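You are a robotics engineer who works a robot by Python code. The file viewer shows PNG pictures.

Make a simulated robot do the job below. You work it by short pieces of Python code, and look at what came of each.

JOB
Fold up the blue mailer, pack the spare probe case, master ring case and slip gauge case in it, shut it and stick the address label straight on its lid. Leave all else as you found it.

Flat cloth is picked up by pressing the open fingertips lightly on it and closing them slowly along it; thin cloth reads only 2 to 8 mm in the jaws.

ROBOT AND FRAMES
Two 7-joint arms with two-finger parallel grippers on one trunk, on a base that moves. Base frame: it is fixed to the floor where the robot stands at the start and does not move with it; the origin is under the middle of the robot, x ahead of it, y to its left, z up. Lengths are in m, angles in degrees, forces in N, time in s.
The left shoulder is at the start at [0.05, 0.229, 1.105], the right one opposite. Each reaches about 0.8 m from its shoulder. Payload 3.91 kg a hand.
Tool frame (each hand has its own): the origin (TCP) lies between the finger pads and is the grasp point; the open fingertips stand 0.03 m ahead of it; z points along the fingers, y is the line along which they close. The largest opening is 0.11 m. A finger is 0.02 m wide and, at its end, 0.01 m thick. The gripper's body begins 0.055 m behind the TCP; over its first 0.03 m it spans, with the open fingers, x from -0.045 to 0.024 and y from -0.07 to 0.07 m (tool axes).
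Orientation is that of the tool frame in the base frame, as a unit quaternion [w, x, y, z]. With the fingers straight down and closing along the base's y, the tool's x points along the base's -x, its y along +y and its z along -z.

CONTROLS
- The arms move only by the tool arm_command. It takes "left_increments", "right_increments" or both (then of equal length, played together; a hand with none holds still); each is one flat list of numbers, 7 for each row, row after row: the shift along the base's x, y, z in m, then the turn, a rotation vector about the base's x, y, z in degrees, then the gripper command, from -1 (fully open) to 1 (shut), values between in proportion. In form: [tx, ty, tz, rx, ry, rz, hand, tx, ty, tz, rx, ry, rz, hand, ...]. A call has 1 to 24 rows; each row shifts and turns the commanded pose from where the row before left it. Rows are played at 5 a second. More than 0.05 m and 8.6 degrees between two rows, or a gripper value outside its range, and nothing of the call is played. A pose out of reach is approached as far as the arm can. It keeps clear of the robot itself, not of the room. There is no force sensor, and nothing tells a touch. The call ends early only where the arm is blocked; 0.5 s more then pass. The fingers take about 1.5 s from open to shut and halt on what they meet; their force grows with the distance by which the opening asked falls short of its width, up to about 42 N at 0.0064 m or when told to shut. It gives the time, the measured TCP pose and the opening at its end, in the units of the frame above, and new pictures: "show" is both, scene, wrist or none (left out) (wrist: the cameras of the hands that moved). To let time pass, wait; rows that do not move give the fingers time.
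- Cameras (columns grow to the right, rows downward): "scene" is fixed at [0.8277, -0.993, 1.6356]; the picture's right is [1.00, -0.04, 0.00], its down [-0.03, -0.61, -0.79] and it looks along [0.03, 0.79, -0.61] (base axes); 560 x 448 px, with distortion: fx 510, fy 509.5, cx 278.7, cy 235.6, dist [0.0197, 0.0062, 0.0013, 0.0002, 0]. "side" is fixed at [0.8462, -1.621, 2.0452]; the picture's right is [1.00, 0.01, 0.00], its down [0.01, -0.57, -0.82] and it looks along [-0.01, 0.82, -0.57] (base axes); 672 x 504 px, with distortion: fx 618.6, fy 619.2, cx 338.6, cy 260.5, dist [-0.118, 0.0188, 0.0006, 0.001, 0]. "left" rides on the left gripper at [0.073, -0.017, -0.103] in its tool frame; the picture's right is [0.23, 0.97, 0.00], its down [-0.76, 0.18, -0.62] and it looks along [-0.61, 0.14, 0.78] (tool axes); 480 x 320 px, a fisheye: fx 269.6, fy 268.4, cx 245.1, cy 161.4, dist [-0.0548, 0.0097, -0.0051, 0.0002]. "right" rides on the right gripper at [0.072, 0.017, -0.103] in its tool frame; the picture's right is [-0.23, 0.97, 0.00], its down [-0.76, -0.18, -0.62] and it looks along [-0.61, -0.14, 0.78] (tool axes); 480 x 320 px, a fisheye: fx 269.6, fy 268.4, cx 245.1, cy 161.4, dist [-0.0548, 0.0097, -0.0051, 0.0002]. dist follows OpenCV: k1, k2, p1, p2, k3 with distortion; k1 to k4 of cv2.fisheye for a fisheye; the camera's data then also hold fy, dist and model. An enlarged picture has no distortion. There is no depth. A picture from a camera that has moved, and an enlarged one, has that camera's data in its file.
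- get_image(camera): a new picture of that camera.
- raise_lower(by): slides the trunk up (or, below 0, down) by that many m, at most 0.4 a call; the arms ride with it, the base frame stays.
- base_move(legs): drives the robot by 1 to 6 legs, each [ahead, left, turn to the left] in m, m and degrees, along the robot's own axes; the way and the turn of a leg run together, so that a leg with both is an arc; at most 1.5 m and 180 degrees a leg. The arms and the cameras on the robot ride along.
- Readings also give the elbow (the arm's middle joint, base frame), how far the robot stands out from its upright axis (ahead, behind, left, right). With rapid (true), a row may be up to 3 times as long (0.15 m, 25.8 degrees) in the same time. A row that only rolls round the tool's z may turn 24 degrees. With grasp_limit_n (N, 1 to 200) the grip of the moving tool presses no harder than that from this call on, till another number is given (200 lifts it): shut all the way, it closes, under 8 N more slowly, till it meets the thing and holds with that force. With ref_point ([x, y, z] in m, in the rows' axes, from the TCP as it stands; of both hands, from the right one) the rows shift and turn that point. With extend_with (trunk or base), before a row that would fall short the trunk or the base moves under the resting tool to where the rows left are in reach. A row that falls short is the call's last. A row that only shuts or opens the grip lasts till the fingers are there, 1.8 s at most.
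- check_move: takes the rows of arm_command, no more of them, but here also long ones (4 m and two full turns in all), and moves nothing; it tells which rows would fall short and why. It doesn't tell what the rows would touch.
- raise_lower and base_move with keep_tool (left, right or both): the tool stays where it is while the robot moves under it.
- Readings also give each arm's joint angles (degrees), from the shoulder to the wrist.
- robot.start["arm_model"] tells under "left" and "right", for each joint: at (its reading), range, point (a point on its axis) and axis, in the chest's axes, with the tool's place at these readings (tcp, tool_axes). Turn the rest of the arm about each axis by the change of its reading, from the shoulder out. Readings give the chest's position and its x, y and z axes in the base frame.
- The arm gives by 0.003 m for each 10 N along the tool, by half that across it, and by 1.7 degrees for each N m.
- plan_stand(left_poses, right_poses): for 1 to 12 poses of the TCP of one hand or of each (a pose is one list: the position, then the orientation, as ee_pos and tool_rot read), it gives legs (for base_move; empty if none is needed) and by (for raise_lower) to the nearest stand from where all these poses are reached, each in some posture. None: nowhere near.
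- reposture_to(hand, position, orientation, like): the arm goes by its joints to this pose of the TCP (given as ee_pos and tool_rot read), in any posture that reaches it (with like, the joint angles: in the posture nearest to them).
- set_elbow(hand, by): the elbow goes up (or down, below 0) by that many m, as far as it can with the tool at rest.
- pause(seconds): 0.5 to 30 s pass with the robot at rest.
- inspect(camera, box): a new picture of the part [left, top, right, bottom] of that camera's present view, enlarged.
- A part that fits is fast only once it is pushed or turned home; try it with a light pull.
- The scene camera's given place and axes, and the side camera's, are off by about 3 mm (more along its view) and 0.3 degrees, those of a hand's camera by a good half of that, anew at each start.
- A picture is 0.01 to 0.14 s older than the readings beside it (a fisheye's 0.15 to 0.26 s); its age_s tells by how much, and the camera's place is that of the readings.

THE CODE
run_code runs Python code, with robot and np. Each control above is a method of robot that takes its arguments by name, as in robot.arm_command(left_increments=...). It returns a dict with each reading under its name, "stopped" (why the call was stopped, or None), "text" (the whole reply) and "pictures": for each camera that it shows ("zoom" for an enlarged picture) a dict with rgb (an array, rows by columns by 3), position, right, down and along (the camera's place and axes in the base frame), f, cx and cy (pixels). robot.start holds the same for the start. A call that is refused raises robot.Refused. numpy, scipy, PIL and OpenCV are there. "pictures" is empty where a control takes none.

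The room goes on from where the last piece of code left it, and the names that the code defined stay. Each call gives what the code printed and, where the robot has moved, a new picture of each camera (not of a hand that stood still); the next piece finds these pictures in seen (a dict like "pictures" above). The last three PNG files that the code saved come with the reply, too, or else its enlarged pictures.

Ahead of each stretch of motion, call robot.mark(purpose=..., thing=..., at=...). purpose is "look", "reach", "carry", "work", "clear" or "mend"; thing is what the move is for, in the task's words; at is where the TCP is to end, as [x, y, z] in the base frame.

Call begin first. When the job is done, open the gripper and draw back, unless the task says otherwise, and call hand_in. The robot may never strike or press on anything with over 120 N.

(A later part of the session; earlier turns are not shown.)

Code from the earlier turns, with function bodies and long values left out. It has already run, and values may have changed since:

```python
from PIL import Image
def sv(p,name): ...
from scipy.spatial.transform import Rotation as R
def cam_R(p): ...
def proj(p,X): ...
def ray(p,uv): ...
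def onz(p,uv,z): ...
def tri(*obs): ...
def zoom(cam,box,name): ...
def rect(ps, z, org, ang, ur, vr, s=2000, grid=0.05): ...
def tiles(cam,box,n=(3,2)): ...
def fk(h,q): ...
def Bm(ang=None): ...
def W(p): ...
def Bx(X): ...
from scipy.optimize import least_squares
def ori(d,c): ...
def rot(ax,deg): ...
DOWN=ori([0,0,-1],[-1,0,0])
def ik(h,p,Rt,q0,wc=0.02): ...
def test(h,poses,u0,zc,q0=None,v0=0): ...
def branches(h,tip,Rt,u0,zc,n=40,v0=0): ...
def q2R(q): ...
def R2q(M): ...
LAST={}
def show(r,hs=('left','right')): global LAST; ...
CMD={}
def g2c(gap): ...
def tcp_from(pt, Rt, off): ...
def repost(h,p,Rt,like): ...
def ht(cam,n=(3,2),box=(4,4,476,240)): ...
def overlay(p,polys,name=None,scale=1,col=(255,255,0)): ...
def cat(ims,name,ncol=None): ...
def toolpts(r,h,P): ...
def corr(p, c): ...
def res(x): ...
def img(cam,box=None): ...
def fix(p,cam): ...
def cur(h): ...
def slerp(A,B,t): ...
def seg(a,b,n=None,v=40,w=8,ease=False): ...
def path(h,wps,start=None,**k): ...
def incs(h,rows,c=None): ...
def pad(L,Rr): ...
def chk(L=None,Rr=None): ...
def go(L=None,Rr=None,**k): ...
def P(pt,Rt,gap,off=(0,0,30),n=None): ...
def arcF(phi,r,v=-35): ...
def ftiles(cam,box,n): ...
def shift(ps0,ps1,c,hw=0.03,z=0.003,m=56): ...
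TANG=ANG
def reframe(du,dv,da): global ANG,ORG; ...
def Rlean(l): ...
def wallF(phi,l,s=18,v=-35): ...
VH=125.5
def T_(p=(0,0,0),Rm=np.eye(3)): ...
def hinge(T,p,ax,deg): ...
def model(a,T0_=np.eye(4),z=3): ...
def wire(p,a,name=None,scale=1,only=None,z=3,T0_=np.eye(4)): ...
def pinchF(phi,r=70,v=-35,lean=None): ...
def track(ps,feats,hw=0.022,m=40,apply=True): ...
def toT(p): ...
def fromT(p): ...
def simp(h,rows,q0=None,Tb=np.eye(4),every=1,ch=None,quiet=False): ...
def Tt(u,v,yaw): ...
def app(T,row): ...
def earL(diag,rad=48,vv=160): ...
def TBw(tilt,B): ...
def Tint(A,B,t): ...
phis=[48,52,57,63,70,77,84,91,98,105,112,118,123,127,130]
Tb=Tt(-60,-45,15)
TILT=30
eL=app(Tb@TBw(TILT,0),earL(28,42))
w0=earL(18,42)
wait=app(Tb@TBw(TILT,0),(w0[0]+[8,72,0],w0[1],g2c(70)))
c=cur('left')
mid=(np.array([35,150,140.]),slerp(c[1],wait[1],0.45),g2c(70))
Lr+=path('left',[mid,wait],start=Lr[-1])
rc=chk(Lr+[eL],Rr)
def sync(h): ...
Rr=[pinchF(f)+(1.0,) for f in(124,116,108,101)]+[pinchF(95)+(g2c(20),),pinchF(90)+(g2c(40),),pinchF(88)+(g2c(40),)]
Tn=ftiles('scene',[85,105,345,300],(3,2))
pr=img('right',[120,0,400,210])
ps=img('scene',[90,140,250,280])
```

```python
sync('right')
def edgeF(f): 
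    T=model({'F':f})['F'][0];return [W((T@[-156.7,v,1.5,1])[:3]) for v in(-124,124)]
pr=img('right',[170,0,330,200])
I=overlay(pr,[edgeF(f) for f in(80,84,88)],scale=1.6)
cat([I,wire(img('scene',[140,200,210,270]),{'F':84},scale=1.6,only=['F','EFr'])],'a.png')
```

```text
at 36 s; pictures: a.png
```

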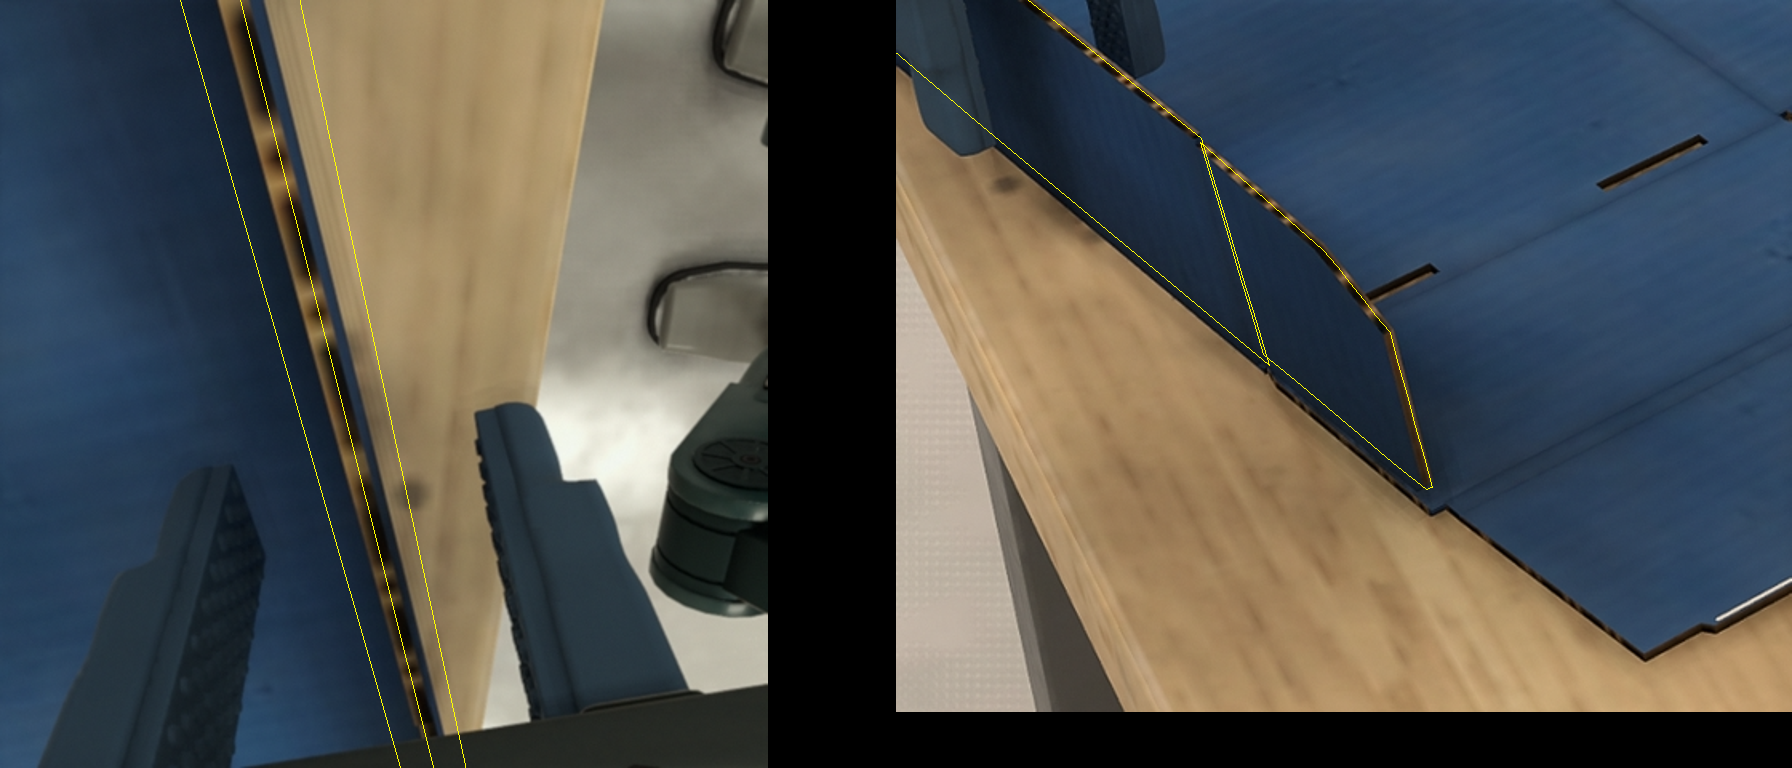

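```python
def boxpts(x,y,z,step=6):
    g=[np.linspace(a,b,max(2,int(np.ceil((b-a)/step))+1)) for a,b in(x,y,z)]
    G=np.stack(np.meshgrid(*g,indexing='ij'),-1);m=np.zeros(G.shape[:3],bool);m[[0,-1]]=True;m[:,[0,-1]]=True;m[:,:,[0,-1]]=True
    return G[m]
def handpts(h,gap):
    g=gap/2;o={}
    f=np.concatenate([boxpts((-10,10),(g,g+10),(5,30),4),boxpts((-10,10),(g,g+15),(-15,5),4),boxpts((-11,11),(g,g+19),(-55,-15),4)])
    o['f+']=f;o['f-']=f*[1,-1,1]
    o['body']=np.concatenate([boxpts((-24,24),(-70,70),(-100,-55)),boxpts((-45,-24),(-25,25),(-105,-55))])
    t=np.linspace(0,2*np.pi,40);o['wrist']=np.array([[45*np.cos(a),45*np.sin(a),z] for a in t for z in np.arange(-230,-99,8)])
    s=-1 if h=='left' else 1
    o['cam']=np.concatenate([boxpts((60,98),(s*19-17,s*19+17),(-132,-92)),boxpts((40,65),(s*12-8,s*12+8),(-135,-118))])
    return o
def panel_dist(Pw,a,T0_=np.eye(4),skip=()):
    M=model(a,T0_,z=1.5);M0=model({},z=1.5);out={}
    for k,(T,_) in M.items():
        if k.startswith('slot') or k in skip: continue
        q=(Pw-T[:3,3])@T[:3,:3];poly=M0[k][1][:,:2]
        A=poly[:-1];Bv=poly[1:]-A;rel=q[:,None,:2]-A
        t=np.clip((rel*Bv).sum(-1)/(Bv*Bv).sum(-1),0,1);d2=np.linalg.norm(rel-t[...,None]*Bv,axis=-1).min(1)
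        cr=Bv[:,0]*rel[...,1]-Bv[:,1]*rel[...,0];ins=(cr>=0).all(1)|(cr<=0).all(1);d2[ins]=0
        out[k]=np.hypot(d2,np.maximum(np.abs(q[:,2]-1.5)-1.5,0)).min()
    return out
def hworld(h,row): return {k:v@row[1].T+row[0] for k,v in handpts(h,max(3,(1-row[2])*55)).items()}
from scipy.spatial import cKDTree
def clear(h,row,a,T0_=np.eye(4),lim=12,other=None):
    o=[]
    Hh=hworld(h,row)
    for k,Pw in Hh.items():
        if Pw[:,2].min()<lim: o.append('%s-table %.0f'%(k,Pw[:,2].min()))
        for n,d in panel_dist(Pw,a,T0_).items():
            if d<lim: o.append('%s-%s %.0f'%(k,n,d))
    if other is not None:
        d=cKDTree(np.concatenate(list(hworld('left' if h=='right' else 'right',other).values()))).query(np.concatenate(list(Hh.values())))[0].min();o.append('hands %.0f'%d)
    return o
DG=36;RAD=44;VV=160
def earpose(B,eps,T0_=np.eye(4),g=1.0): return app(model({'B':B,'EBl':eps},T0_)['EBl'][0],earL(DG,RAD,VV)[:2]+(g,))
TR=hinge(np.eye(4),(0,-VH,0),'u',6)
seq=[(0,42,TR),(15,40,np.eye(4)),(30,34,np.eye(4)),(50,22,np.eye(4)),(70,10,np.eye(4)),(90,0,np.eye(4)),(115,0,np.eye(4)),(137,0,np.eye(4))]
for B,e,T in seq: print(B,e,clear('left',earpose(B,e,T),{'F':84,'B':B,'EBl':e},T))
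ch2=np.array(LAST['chest position'])+Bm(TANG)@[0.085,0,0]
q=simp('left',[earpose(*s) for s in seq],ch=ch2)
```

```text
0 42 ['f+-EBl 0', 'f--EBl 0']
15 40 ['f+-EBl 0', 'f--EBl 0']
30 34 ['f+-EBl 0', 'f--EBl 0']
50 22 ['f+-EBl 0', 'f--EBl 0']
70 10 ['f+-EBl 0', 'f--EBl 0']
90 0 ['f+-EBl 0', 'f--EBl 0']
115 0 ['f+-EBl 0', 'f--EBl 0']
137 0 ['f+-EBl 0', 'f--EBl 0', 'body-table 1', 'body-Il 0', 'cam-table 0']
  0 e 0 0 [ 68.  33. -78.  58. 127. -90.  20.] elbow [ 17. 439. 247.]
  1 e 0 0 [ 62.  41. -74.  74. 121. -76.  12.] elbow [ -6. 486. 235.]
  2 e 0 0 [ 58.  49. -71.  88. 115. -64.   6.] elbow [-27. 523. 236.]
  3 e 0 0 [ 51.  55. -67.  98. 111. -53. -13.] elbow [-55. 554. 231.]
  4 e 0 0 [ 44.  58. -63. 104. 109. -46. -35.] elbow [-74. 571. 226.]
  5 e 0 0 [ 40.  61. -61. 109. 104. -40. -53.] elbow [-87. 582. 226.]
  6 e 0 0 [ 27.  65. -57. 121.  69. -23. -45.] elbow [-122.  602.  219.]
  7 e 0 0 [ -1.  57. -37. 125.  36. -18. -47.] elbow [-188.  598.  166.]
at 36 s; pictures: none, as the robot has not moved
```

```python
DG=42;RAD=44;VV=160
I4=np.eye(4)
seq=[(0,44,TR),(15,42,I4),(30,35,I4),(50,22,I4),(70,10,I4),(90,0,I4),(115,-3,I4),(137,-7,I4)]
for B,e,T in seq: print(B,e,clear('left',earpose(B,e,T),{'F':84,'B':B,'EBl':e},T,lim=20))
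q=simp('left',[earpose(*s) for s in seq],ch=ch2)
# approach with open fingers, ear still flat
g0=earpose(0,44,TR,g2c(56))
for dv,dz in[(60,6),(45,0),(30,0),(15,0),(0,0)]:
    row=(g0[0]+[0,dv,dz],g0[1],g0[2]);Hh=hworld('left',row)
    print(dv,np.round(row[0]),[(k,np.round(Hh[k][Hh[k][:,2].argmin()])) for k in('f+','f-')],clear('left',row,{'F':84},TR))
print(np.round(model({},TR)['EBl'][1]))
```

```text
0 44 ['f+-EBl 0', 'f--EBl 0']
15 42 ['f+-EBl 0', 'f--EBl 0']
30 35 ['f+-EBl 0', 'f--EBl 0']
50 22 ['f+-EBl 0', 'f--EBl 0', 'body-Dl 19']
70 10 ['f+-EBl 0', 'f--EBl 0', 'body-Dl 16']
90 0 ['f+-EBl 0', 'f--EBl 0', 'body-Dl 15']
115 -3 ['f+-EBl 0', 'f--EBl 0', 'body-Dl 15']
137 -7 ['f+-EBl 0', 'f--EBl 0', 'f--Sl 19', 'body-table 18', 'body-Il 15', 'body-Dl 16']
  0 e 0 0 [ 69.  27. -80.  48. 128. -98.  18.] elbow [ 25. 407. 249.]
  1 e 0 0 [ 65.  37. -77.  67. 122. -83.  11.] elbow [  7. 462. 240.]
  2 e 0 0 [ 61.  45. -74.  83. 116. -71.   6.] elbow [-13. 505. 240.]
  3 e 0 0 [ 55.  53. -70.  95. 111. -59. -11.] elbow [-40. 541. 236.]
  4 e 0 0 [ 50.  57. -67. 103. 106. -51. -30.] elbow [-60. 562. 235.]
  5 e 0 0 [ 47.  61. -67. 110.  97. -43. -43.] elbow [-74. 577. 238.]
  6 e 0 0 [ 36.  64. -63. 123.  61. -31. -35.] elbow [-104.  596.  230.]
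  7 e 0 0 [ 16.  62. -52. 129.  24. -28. -31.] elbow [-144.  601.  196.]
60 [146. 219.  79.] [('f+', array([133., 230.,  33.])), ('f-', array([133., 179.,  75.]))] []
45 [146. 204.  73.] [('f+', array([133., 215.,  27.])), ('f-', array([133., 164.,  69.]))] ['f+-EBl 9']
30 [146. 189.  73.] [('f+', array([133., 200.,  27.])), ('f-', array([133., 149.,  69.]))] ['f+-EBl 0']
15 [146. 174.  73.] [('f+', array([133., 185.,  27.])), ('f-', array([133., 134.,  69.]))] ['f+-EBl 0']
0 [146. 159.  73.] [('f+', array([133., 170.,  27.])), ('f-', array([133., 119.,  69.]))] ['f+-EBl 0']
[[ 84. 121.  29.]
 [ 84. 194.  37.]
 [ 88. 198.  37.]
 [139. 198.  37.]
 [151. 174.  34.]
 [154. 121.  29.]
 [ 84. 121.  29.]]
at 36 s; pictures: none, as the robot has not moved
```

```python
robot.mark(purpose='reach',thing='back ear of the blue mailer',at=list(W(g0[0]+[0,65,-12])))
r=robot.base_move(legs=[[0.085,0,0]],keep_tool='both');show(r);sync('left');sync('right')
Tn=ftiles('scene',[85,105,345,300],(3,2))
track(Tn,[(-76,-282),(143,-195),(380,-105),(380,105),(285,-180),(157,-118),(285,180),(57,-119)])
pre=(g0[0]+[0,68,-12],g0[1],g0[2])
Lr=path('left',[pre])
pf=pinchF(84)
Rr=path('right',[pf+(g2c(15),2),pf+(1.0,1)])
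Rr+=[app(hinge(I4,(0,-VH,0),'u',a),pf+(1.0,)) for a in(0,1.5,3,4.5,6)]
rc=chk(Lr,Rr)
```

```text
t 38.6 stopped None
  l tcp [105.8 263.9 117.6] tip [ 98.1 235.3 113.1] z [-0.26 -0.95 -0.15] x [-0.82  0.3  -0.48] gap 69.7 [ 34.  62. -51.  86. 153. -71. -40.]
  r tcp [-84.3 -34.4  69.7] tip [-83.4 -34.3  39.7] z [ 0.03  0.   -1.  ] x [ 0.01 -1.   -0.  ] gap 39.8 [  98.   33. -118.  127.   80.  -67.  -11.]
(-76, -282) (-0.25, 0.0) 0.98
(143, -195) (0.25, 0.25) 0.97
(380, -105) (-0.5, -0.25) 0.95
(380, 105) (-0.25, 0.0) 0.97
(285, -180) (0.75, 0.75) 0.98
(157, -118) (-0.25, 0.0) 0.93
(285, 180) (0.25, -0.5) 0.9
(57, -119) (0.0, -0.25) 0.96
fit [-0.01 -0.01 -0.  ] 0.8
check 9 rows: every row is in reach
at 39 s; pictures: scene, side, 167_zoom.png, 168_zoom.png, 169_zoom.png
```

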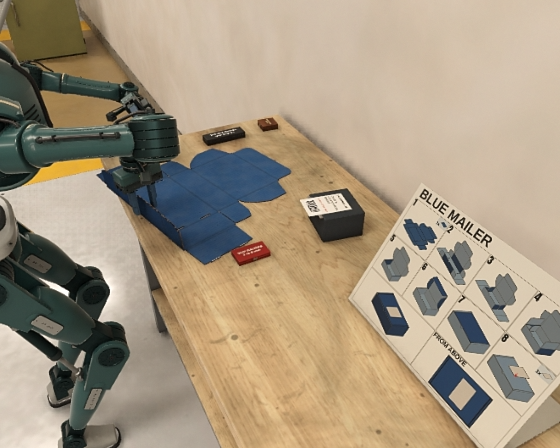

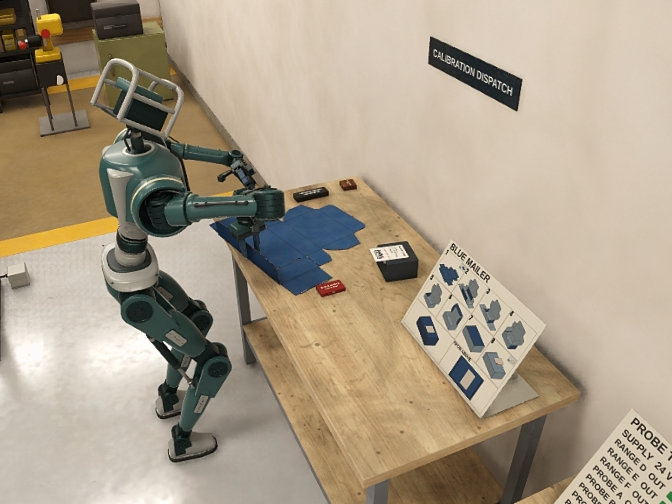

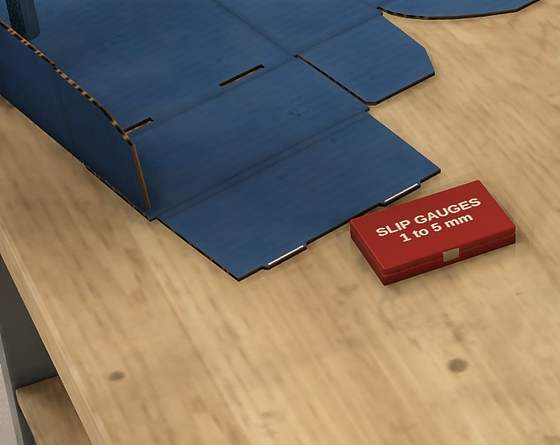

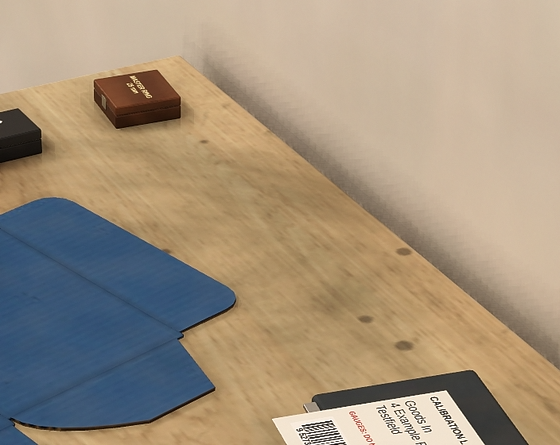

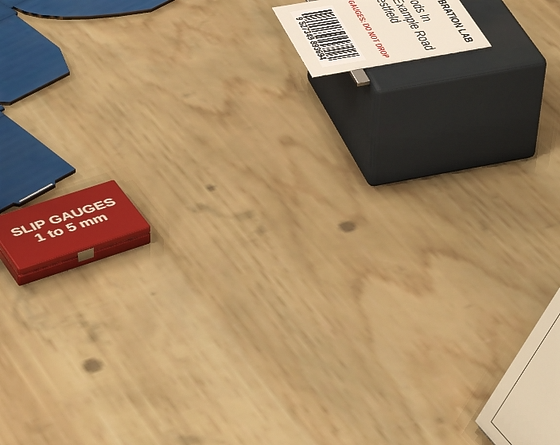

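```python
cl=[clear('left',row,{'F':84},TR,lim=8) for row in Lr];print(cl)
if not any(cl):
    r=go(Lr,Rr)
    pl=img('left');ps=img('scene',[90,110,330,280])
    cat([wire(pl,{'F':84},scale=2,T0_=TR),wire(ps,{'F':84},scale=1.5,T0_=TR)],'a.png')
```

```text
[[], [], [], [], [], [], [], [], []]
t 40.9 stopped None
  l tcp [145.2 227.7  59. ] tip [125.  213.4  42. ] z [-0.67 -0.47 -0.57] x [-0.74  0.43  0.52] gap 55.7 [  66.   34.  -77.   51.  126. -101.   14.]
  r tcp [-88.8 -42.2  81.2] tip [-85.7 -39.7  51.5] z [ 0.1   0.08 -0.99] x [-0.   -1.   -0.08] gap 2.4 [ 100.   40. -117.  132.   76.  -64.  -10.]
   err left [-0.6  0.3 -2.2] [ 0.1  0.2 -0.2]
   err right [0.2 0.8 1. ] [-1.2  0.  -0.2]
at 41 s; pictures: scene, right, left, side, a.png
```

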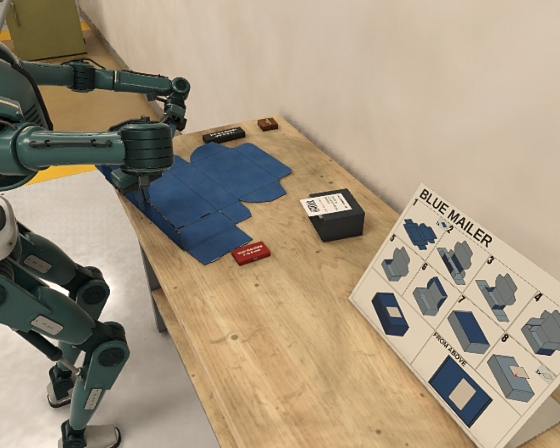

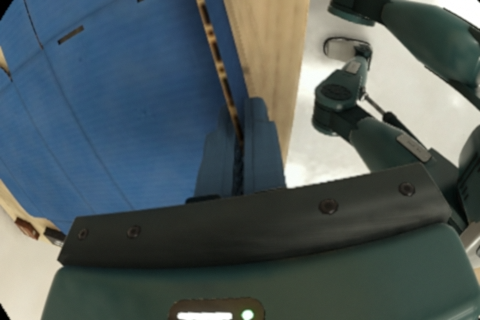

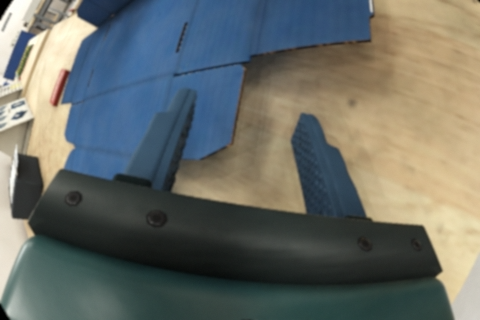

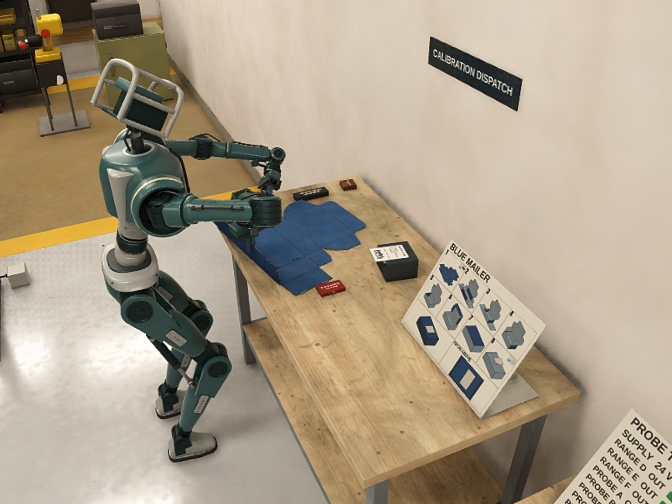

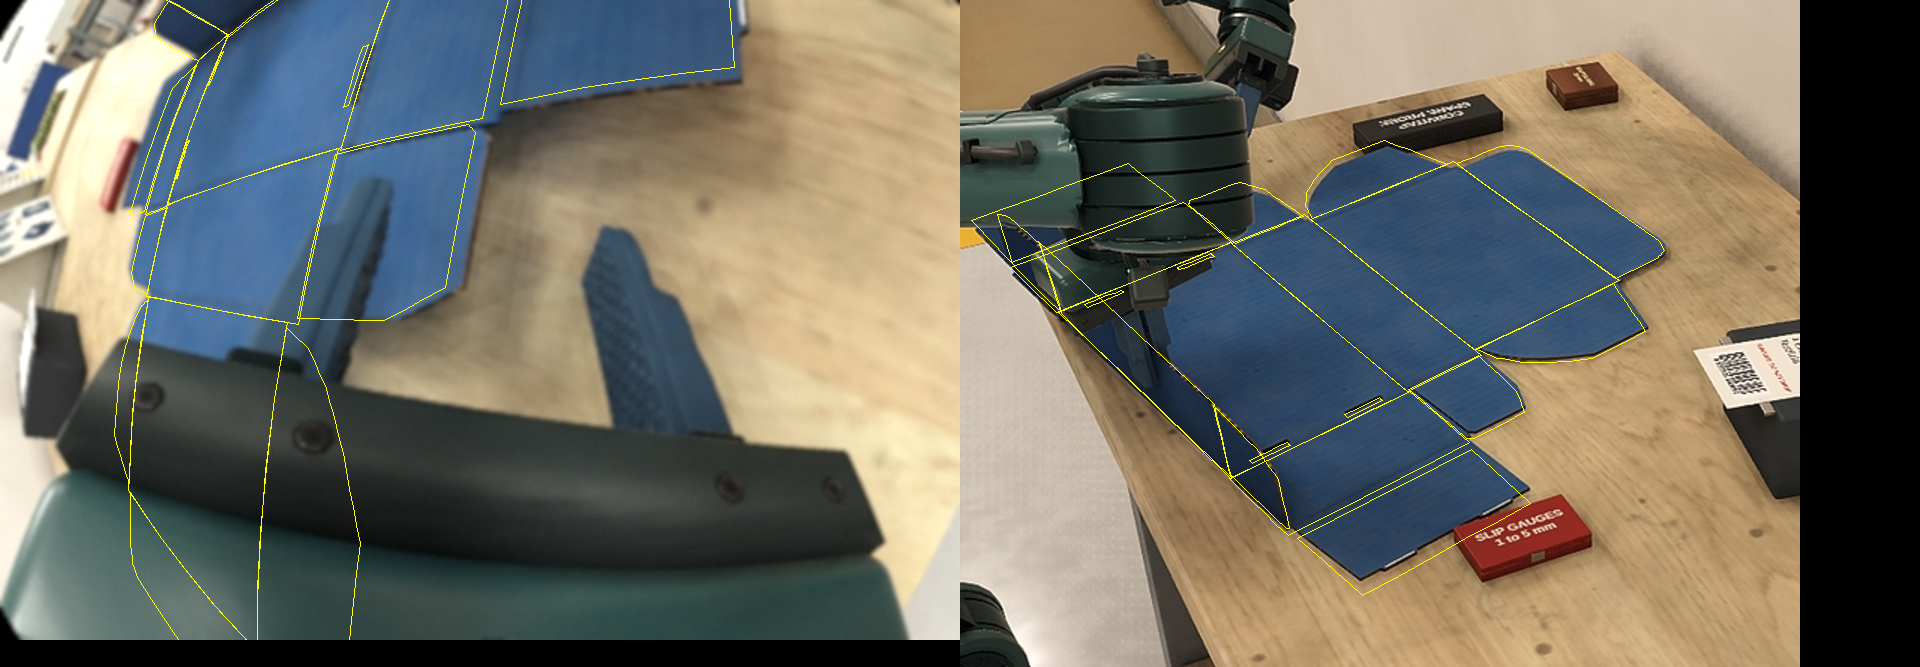

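```python
TR5=hinge(I4,(0,-VH,0),'u',5)
g0=earpose(0,44,TR5,g2c(56))
Lr=path('left',[(g0[0]+[0,40,-8],g0[1],g2c(56),2),(g0[0]+[0,16,-7],g0[1],g2c(50),2),(g0[0]+[0,5,-2],g0[1],g2c(25),1),(g0[0],g0[1],1.0,1),(g0[0],g0[1],1.0,1)])
robot.mark(purpose='reach',thing='back ear of the blue mailer',at=list(W(g0[0])))
r=go(Lr,None)
pl=img('left');ps=img('side',[200,150,400,310])
cat([wire(pl,{'F':84,'EBl':44},scale=2,T0_=TR5),wire(ps,{'F':84,'EBl':44},scale=1.3,T0_=TR5)],'a.png')
```

```text
t 42.5 stopped None
  l tcp [145.1 158.1  68.1] tip [125.  143.5  51.4] z [-0.67 -0.49 -0.56] x [-0.74  0.44  0.51] gap 2.0 [ 67.  26. -76.  47. 125. -99.  18.]
  r tcp [-88.8 -42.4  80.1] tip [-85.6 -39.8  50.4] z [ 0.11  0.08 -0.99] x [-0.01 -1.   -0.09] gap 2.5 [  99.   40. -117.  132.   75.  -63.  -10.]
   err left [-0.6 -2.6 -0.1] [-0.1  0.2 -0.1]
at 43 s; pictures: scene, left, side, a.png
```

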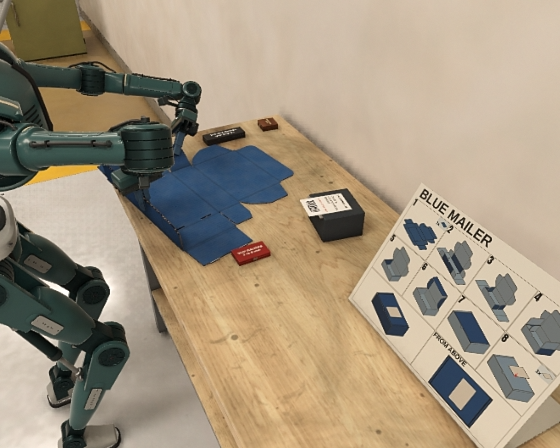

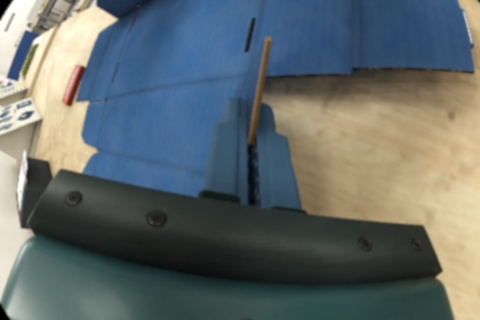

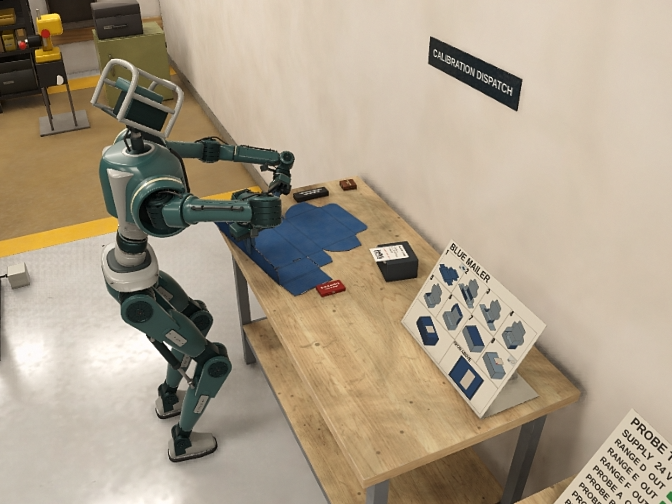

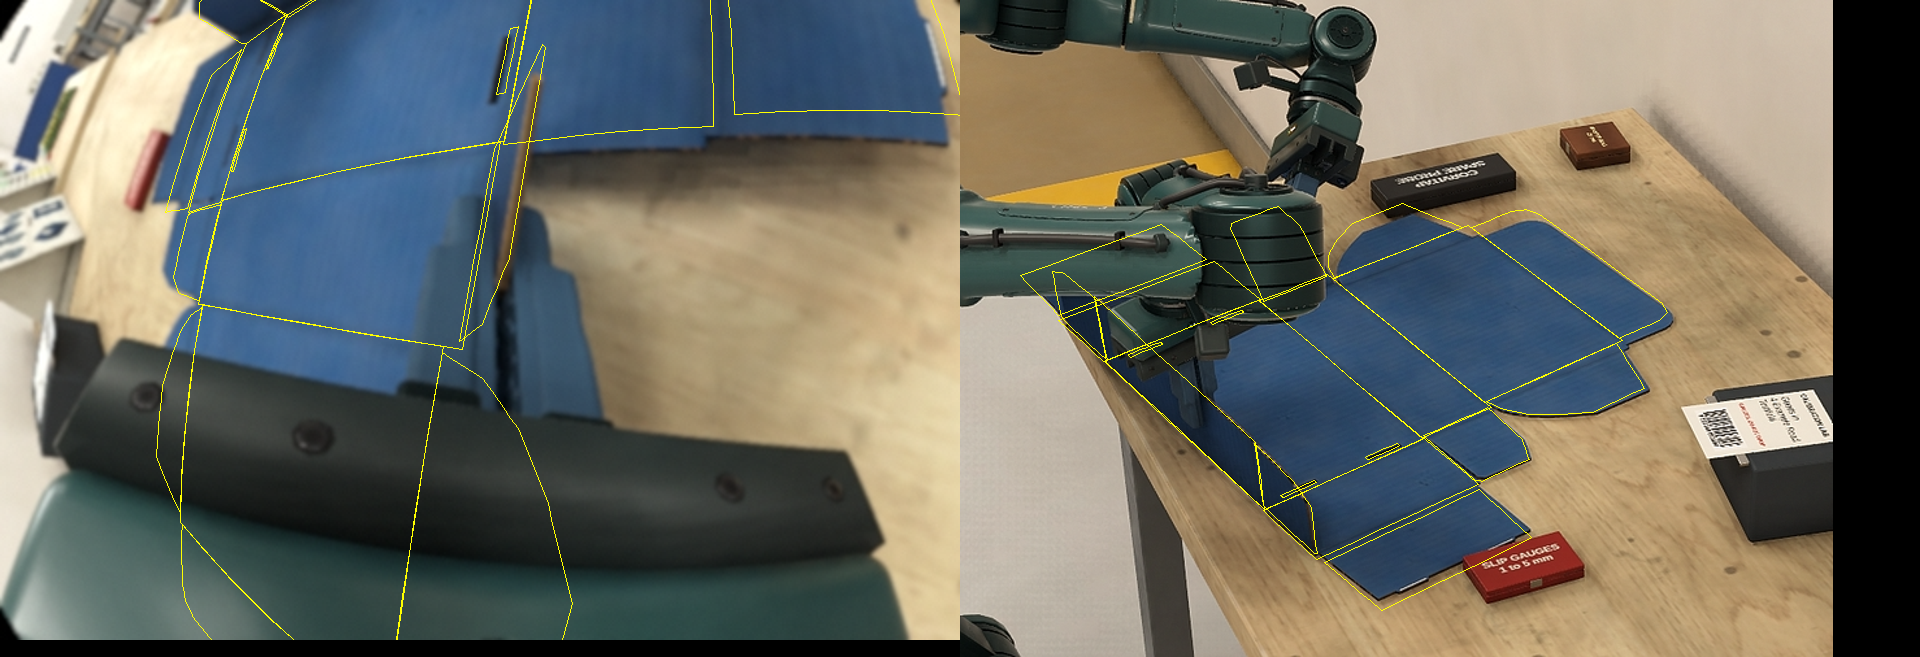

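```python
pa=img('left',[190,0,310,160]);pb=img('left',[60,0,478,130])
def up(p,s): return Image.fromarray(np.asarray(p['rgb']).astype(np.uint8)).resize((int(p['rgb'].shape[1]*s),int(p['rgb'].shape[0]*s)),Image.BICUBIC)
pb=img('left',[300,0,478,130]);pc=img('left',[60,0,220,160])
up(pa,2).save('a.png');up(pb,2).save('b.png');up(pc,2).save('c.png')
```

```text
at 43 s; pictures: a.png, b.png, c.png
```

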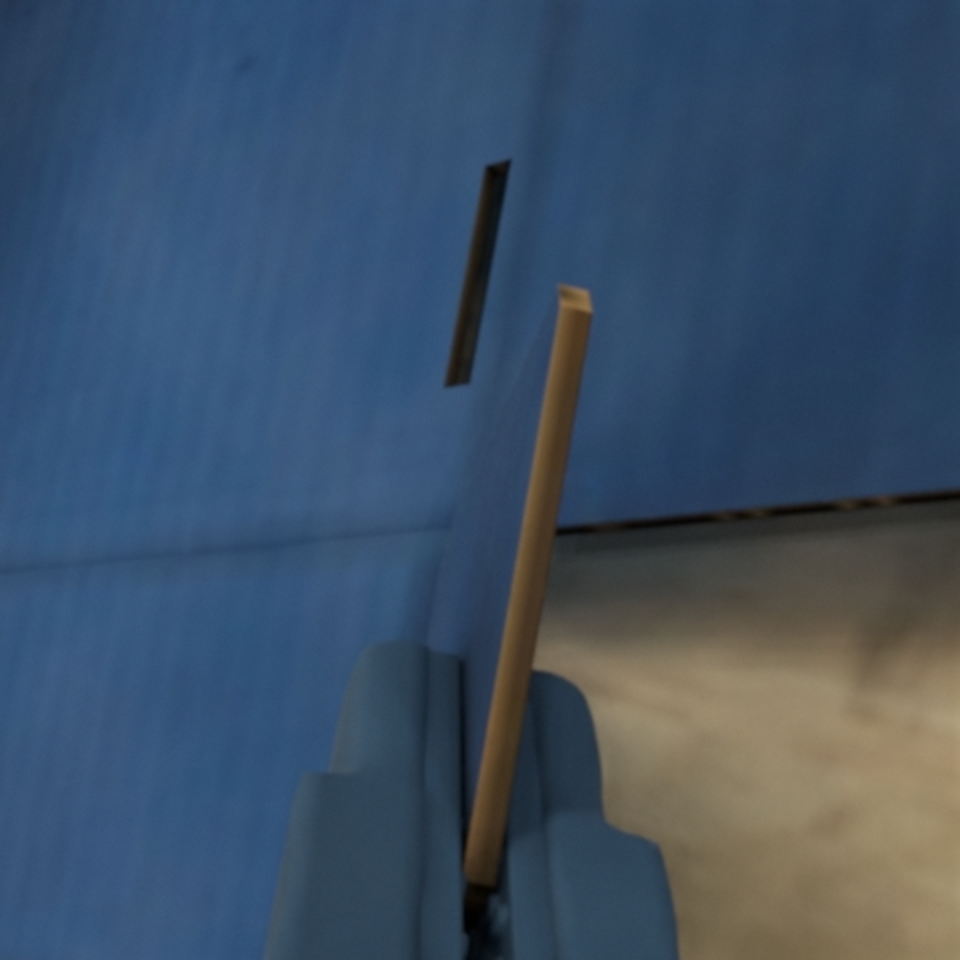

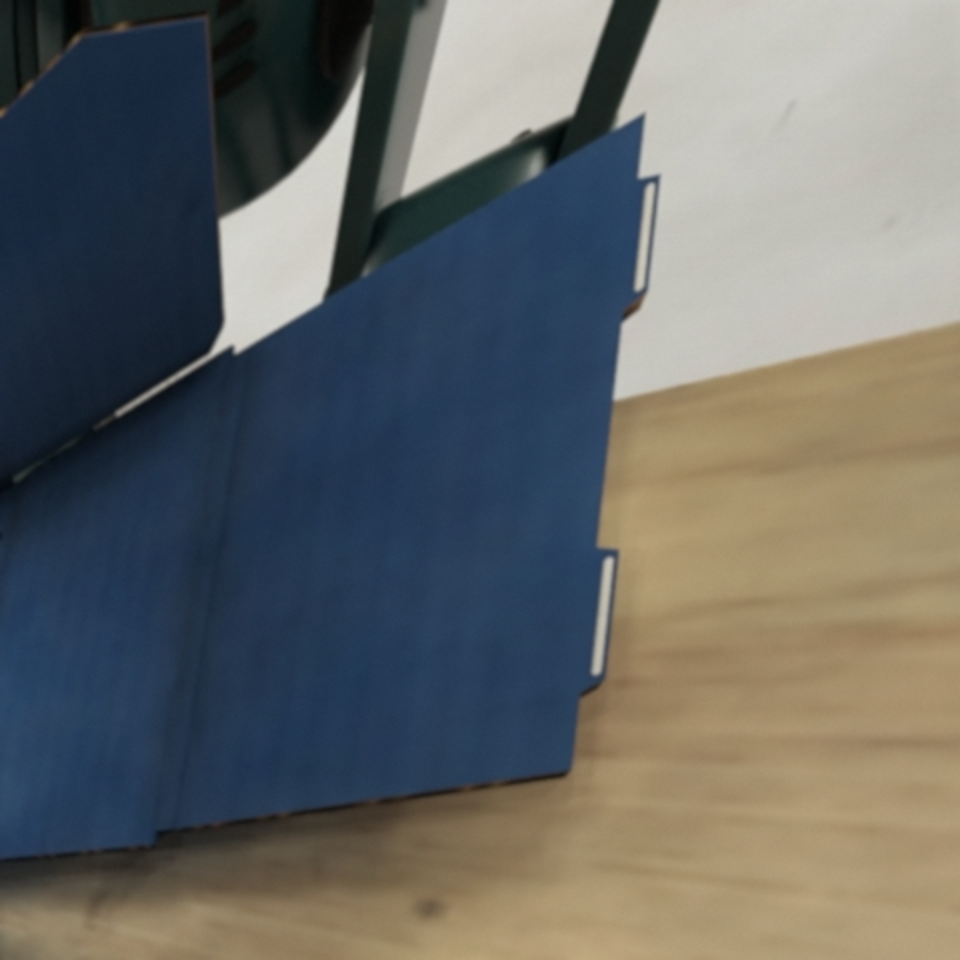

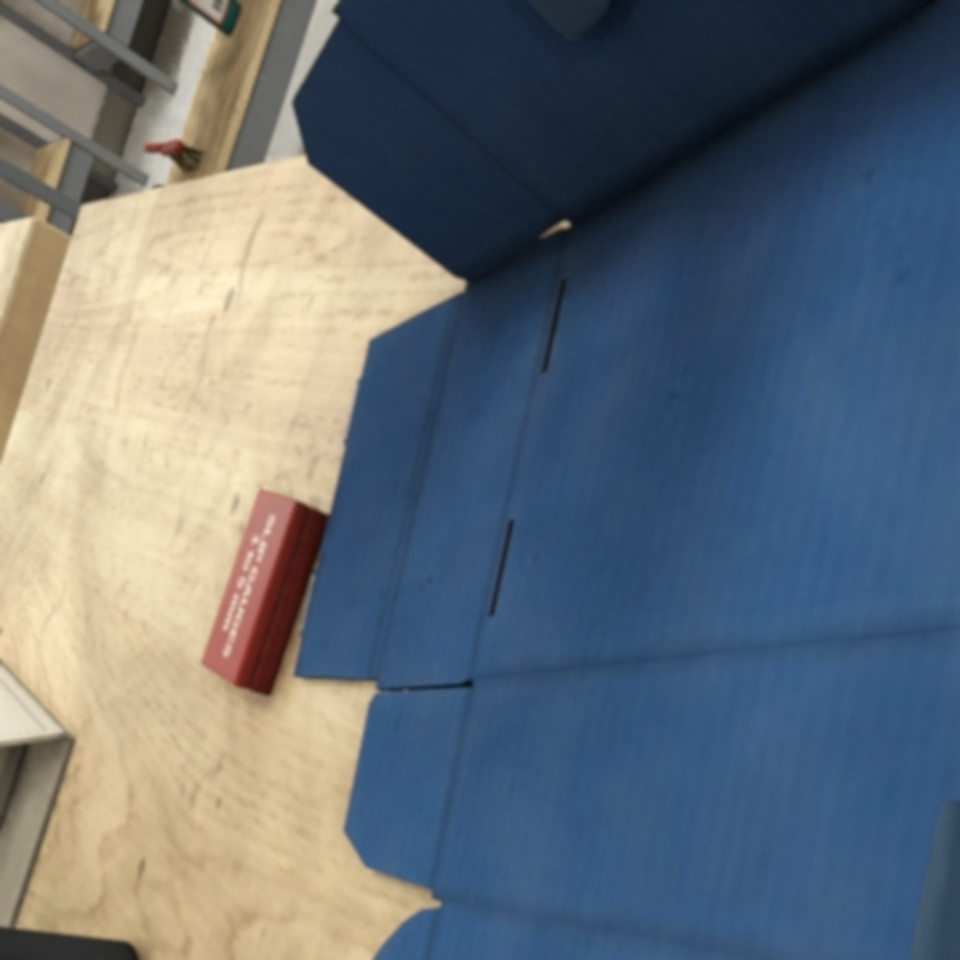

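```python
def fitm(obs,a0,free,T0g=np.eye(4),dof=(0,1,2,3,4,5),extra=None,verbose=True):
    def un(x):
        d=np.zeros(6);d[list(dof)]=x[:len(dof)]
        T=T_(d[:3],R.from_rotvec(np.radians(d[3:])).as_matrix())@T0g
        a=dict(a0);a.update(zip(free,x[len(dof):]));return T,a
    def f(x):
        T,a=un(x);M=model(a,T);o=[]
        for p,pan,pt,uv in obs:
            X=W((M[pan][0]@np.r_[pt,1])[:3]);oo,v=ray(p,uv);dd=(X-oo)*1000
            o+=list(dd-v*(dd@v))
        if extra: o+=list(extra(M))
        return np.array(o)
    s=least_squares(f,np.r_[np.zeros(len(dof)),[a0.get(k,0) for k in free]],loss='soft_l1');T,a=un(s.x)
    if verbose: print('pos',np.round(T[:3,3],1),'rot',np.round(np.degrees(R.from_matrix(T[:3,:3]).as_rotvec()),2),{k:round(float(v),1) for k,v in a.items()},'res',np.round(np.linalg.norm(s.fun[:3*len(obs)].reshape(-1,3),axis=1),1))
    return T,a
h2=lambda x,y:((x+.5)/2-.5,(y+.5)/2-.5)
obs=[(pa,'base',(26.5,119.5,3),h2(498,163)),(pa,'base',(60,119.5,3),h2(457,384)),(pa,'base',(81.7,122.5,3),h2(452,524)),(pa,'EBl',(88,200,1.5),h2(576,309)),(pa,'EBl',(139,200,1.5),h2(481,883)),
(pb,'Il',(-76,282,3),h2(644,114)),(pb,'Il',(76,282,3),h2(570,771)),(pb,'Sl',(83,201.5,3),h2(154,845)),(pb,'Sl',(-83,201.5,3),h2(234,346)),
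(pc,'base',(-60,-119.5,3),h2(563,279)),(pc,'base',(-26.5,-119.5,3),h2(545,372)),(pc,'base',(26.5,-119.5,3),h2(511,520)),(pc,'base',(60,-119.5,3),h2(492,614)),(pc,'base',(81.7,-124,3),h2(470,683)),(pc,'B',(157,-120,3),h2(436,897))]
def meas(h): return (Bx(LAST[h+'_ee_pos']),Bm().T@q2R(LAST[h+'_tool_rot']))
mp,mR=meas('left')
Tf,af=fitm(obs,{'F':84,'EBl':44},['B','EBl','Sl'],TR5)
TE=model(af,Tf)['EBl'][0];Ti=np.linalg.inv(TE)
gp=Ti[:3,:3]@mp+Ti[:3,3];gR=Ti[:3,:3]@mR
print('tcp in ear',np.round(gp,1),'nominal',np.round(earL(DG,RAD,VV)[0],1),'rot diff',np.round(np.degrees(R.from_matrix(gR@earL(DG,RAD,VV)[1].T).as_rotvec()),1))
```

```text
pos [ 0.5 -4.2 12.8] rot [ 3.04  0.83 -0.93] {'F': 84.0, 'EBl': 45.9, 'B': -1.3, 'Sl': -0.3} res [0.3 0.4 0.5 0.6 0.3 0.7 0.5 0.7 1.  0.1 0.5 0.2 0.5 1.8 0.2]
tcp in ear [140.1 188.5   3. ] nominal [145.8 182.3   1.5] rot diff [-0.1 -0.8  2. ]
at 43 s; pictures: none, as the robot has not moved
```

```python
reframe(0.5,-3.5,-0.9)
GP=np.array([140.1,188.5,1.5]);GRm=rot('z',2)@earL(DG,RAD,VV)[1]
def earp(B,eps,roll=0,g=1.0):
    return app(model({'B':B,'EBl':eps},hinge(I4,(0,-VH,0),'u',roll))['EBl'][0],(GP,GRm,g))
c=cur('right')
Rr=[(c[0],c[1],g2c(36)),(c[0]+[0,0,20],c[1],g2c(40)),(c[0]+[-3,-10,52],c[1],g2c(40))]
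RW=rot('u',30)@DOWN
Rr+=path('right',[(np.array([-105,-130,150.]),slerp(c[1],RW,0.45),g2c(20)),P((-115,-235,100),RW,0)],start=Rr[-1])
Bs=np.r_[3,8,np.arange(14,129,6.7),132,136]
eps=lambda B:float(np.interp(B,[0,15,30,50,70,90,115,136],[45,42,35,22,10,0,-4,-8]))
rl=lambda B:float(np.interp(B,[0,20],[3,0]))
Lr=[cur('left')]*2+[earp(B,eps(B),rl(B)) for B in Bs]
print(len(Lr),len(Rr),np.round(cur('left')[0]),np.round(Lr[2][0]))
for i in(8,12,16,19,21,len(Lr)-1):
    a={'F':84,'B':Bs[i-2],'EBl':eps(Bs[i-2])};print(i,clear('left',Lr[i],a),clear('right',Rr[min(i,len(Rr)-1)],a,lim=30))
rc=chk(Lr,Rr)
```

```text
24 16 [143. 166.  68.] [138. 167.  64.]
8 ['f+-EBl 0', 'f--EBl 0'] []
12 ['f+-EBl 0', 'f--EBl 0'] []
16 ['f+-EBl 0', 'f--EBl 0'] []
19 ['f+-EBl 0', 'f--EBl 0'] []
21 ['f+-EBl 0', 'f--EBl 0'] []
23 ['f+-EBl 0', 'f--EBl 0'] []
check 24 rows: every row is in reach
at 43 s; pictures: scene, side
```

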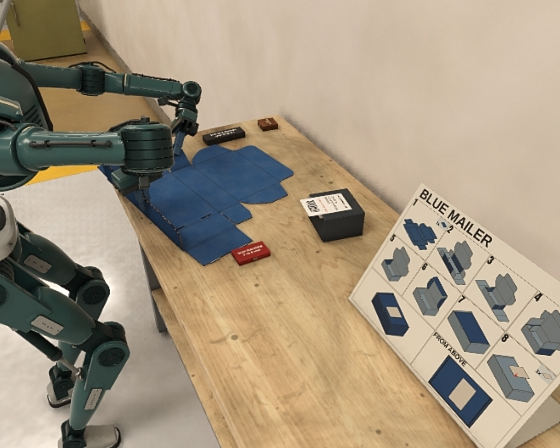

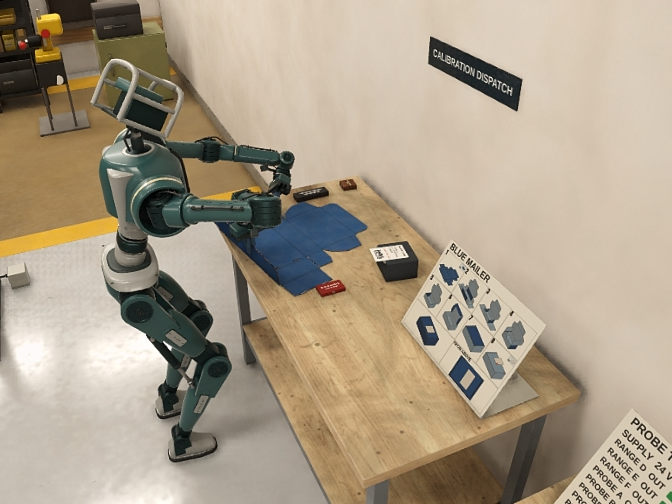

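```python
robot.mark(purpose='work',thing='back wall of the blue mailer',at=list(W(Lr[-1][0])))
LB=Lr
r=go(Lr[:16],Rr)
a={'F':84,'B':Bs[13],'EBl':eps(Bs[13])};print(a)
pl=img('left');ps=img('side',[170,110,400,310])
cat([wire(pl,a,scale=2),wire(ps,a,scale=1.3)],'a.png')
```

```text
t 46.6 stopped None
  l tcp [ 83.1 187.8  58.4] tip [ 82.9 164.6  39.3] z [-0.01 -0.77 -0.64] x [-0.04  0.64 -0.77] gap 2.1 [ 44.  60. -64. 107. 102. -43. -48.]
  r tcp [-115.  -249.3  127.4] tip [-115.1 -234.3  101.4] z [-0.    0.5  -0.87] x [-1.  0.  0.] gap 0.0 [ 102.   84. -113.  112.  118.  -73.    6.]
   err left [ 0.4 -0.7 -1.5] [-0.5 -0.4 -0.1]
   err right [-0.   0.7  1.4] [ 0.1  0.2 -0.1]
{'F': 84, 'B': np.float64(87.69999999999999), 'EBl': 1.1500000000000057}
at 47 s; pictures: scene, right, left, side, a.png
```

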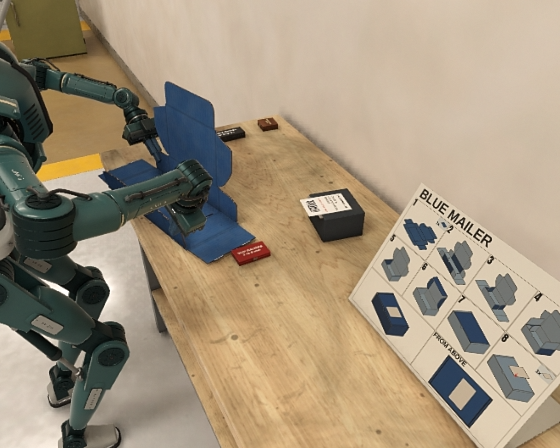

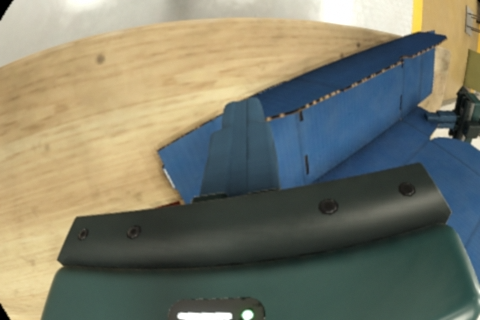

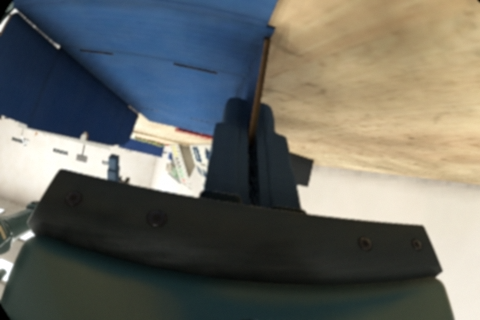

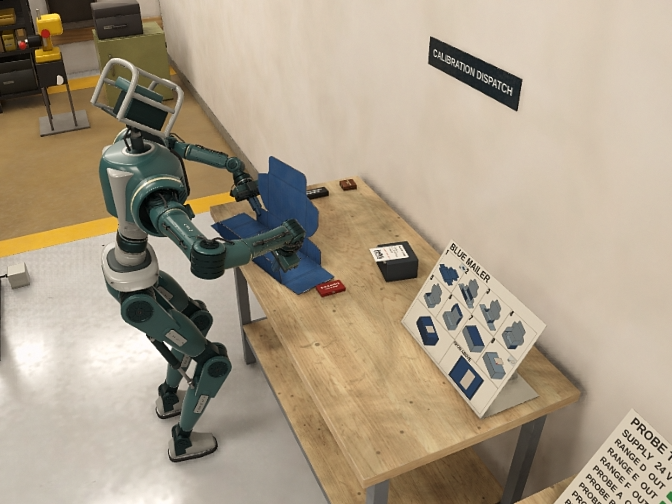

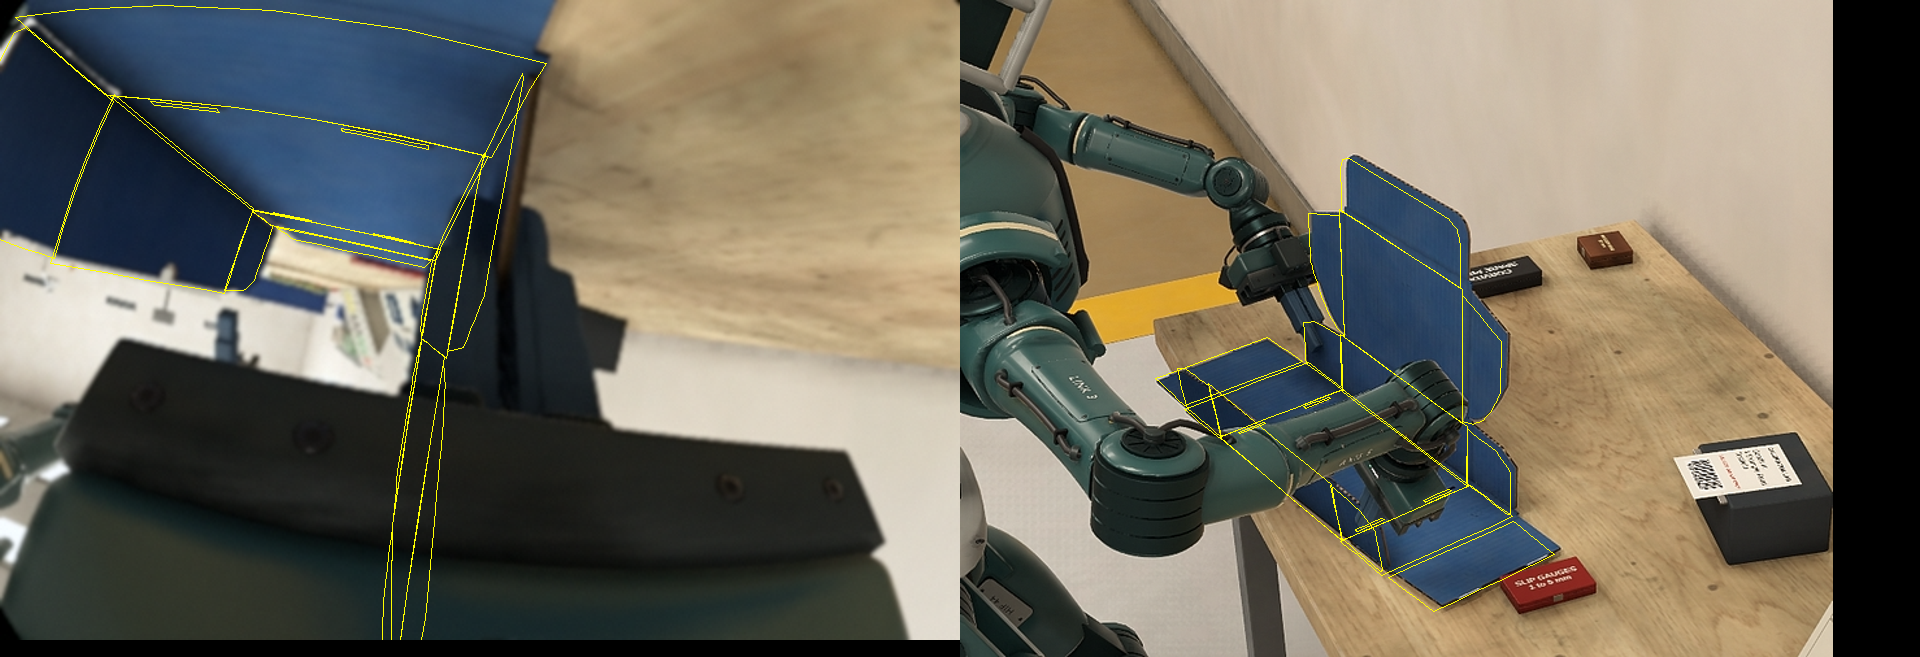

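```python
r=go(LB[16:],None)
a={'F':84,'B':136,'EBl':-8}
pl=img('left');ps=img('side',[170,110,400,310]);pr=img('right')
cat([wire(pl,a,scale=1.5),wire(pr,a,scale=1.5),wire(ps,a,scale=1.05),wire(img('scene',[80,100,290,280]),a,scale=1.2)],'a.png',2)
```

```text
t 48.6 stopped None
  l tcp [ 44.8 185.8  48.3] tip [ 56.3 162.9  32.7] z [ 0.38 -0.76 -0.52] x [ 0.61  0.63 -0.48] gap 2.1 [ 23.  64. -59. 125.  34. -22. -36.]
  r tcp [-114.8 -250.   125.7] tip [-114.9 -234.9   99.8] z [-0.    0.5  -0.86] x [-1. -0.  0.] gap 0.0 [ 102.   83. -113.  112.  118.  -73.    6.]
   err left [-1.2 -2.  -0.4] [-0.5  0.3 -0.2]
at 49 s; pictures: scene, left, side, a.png
```

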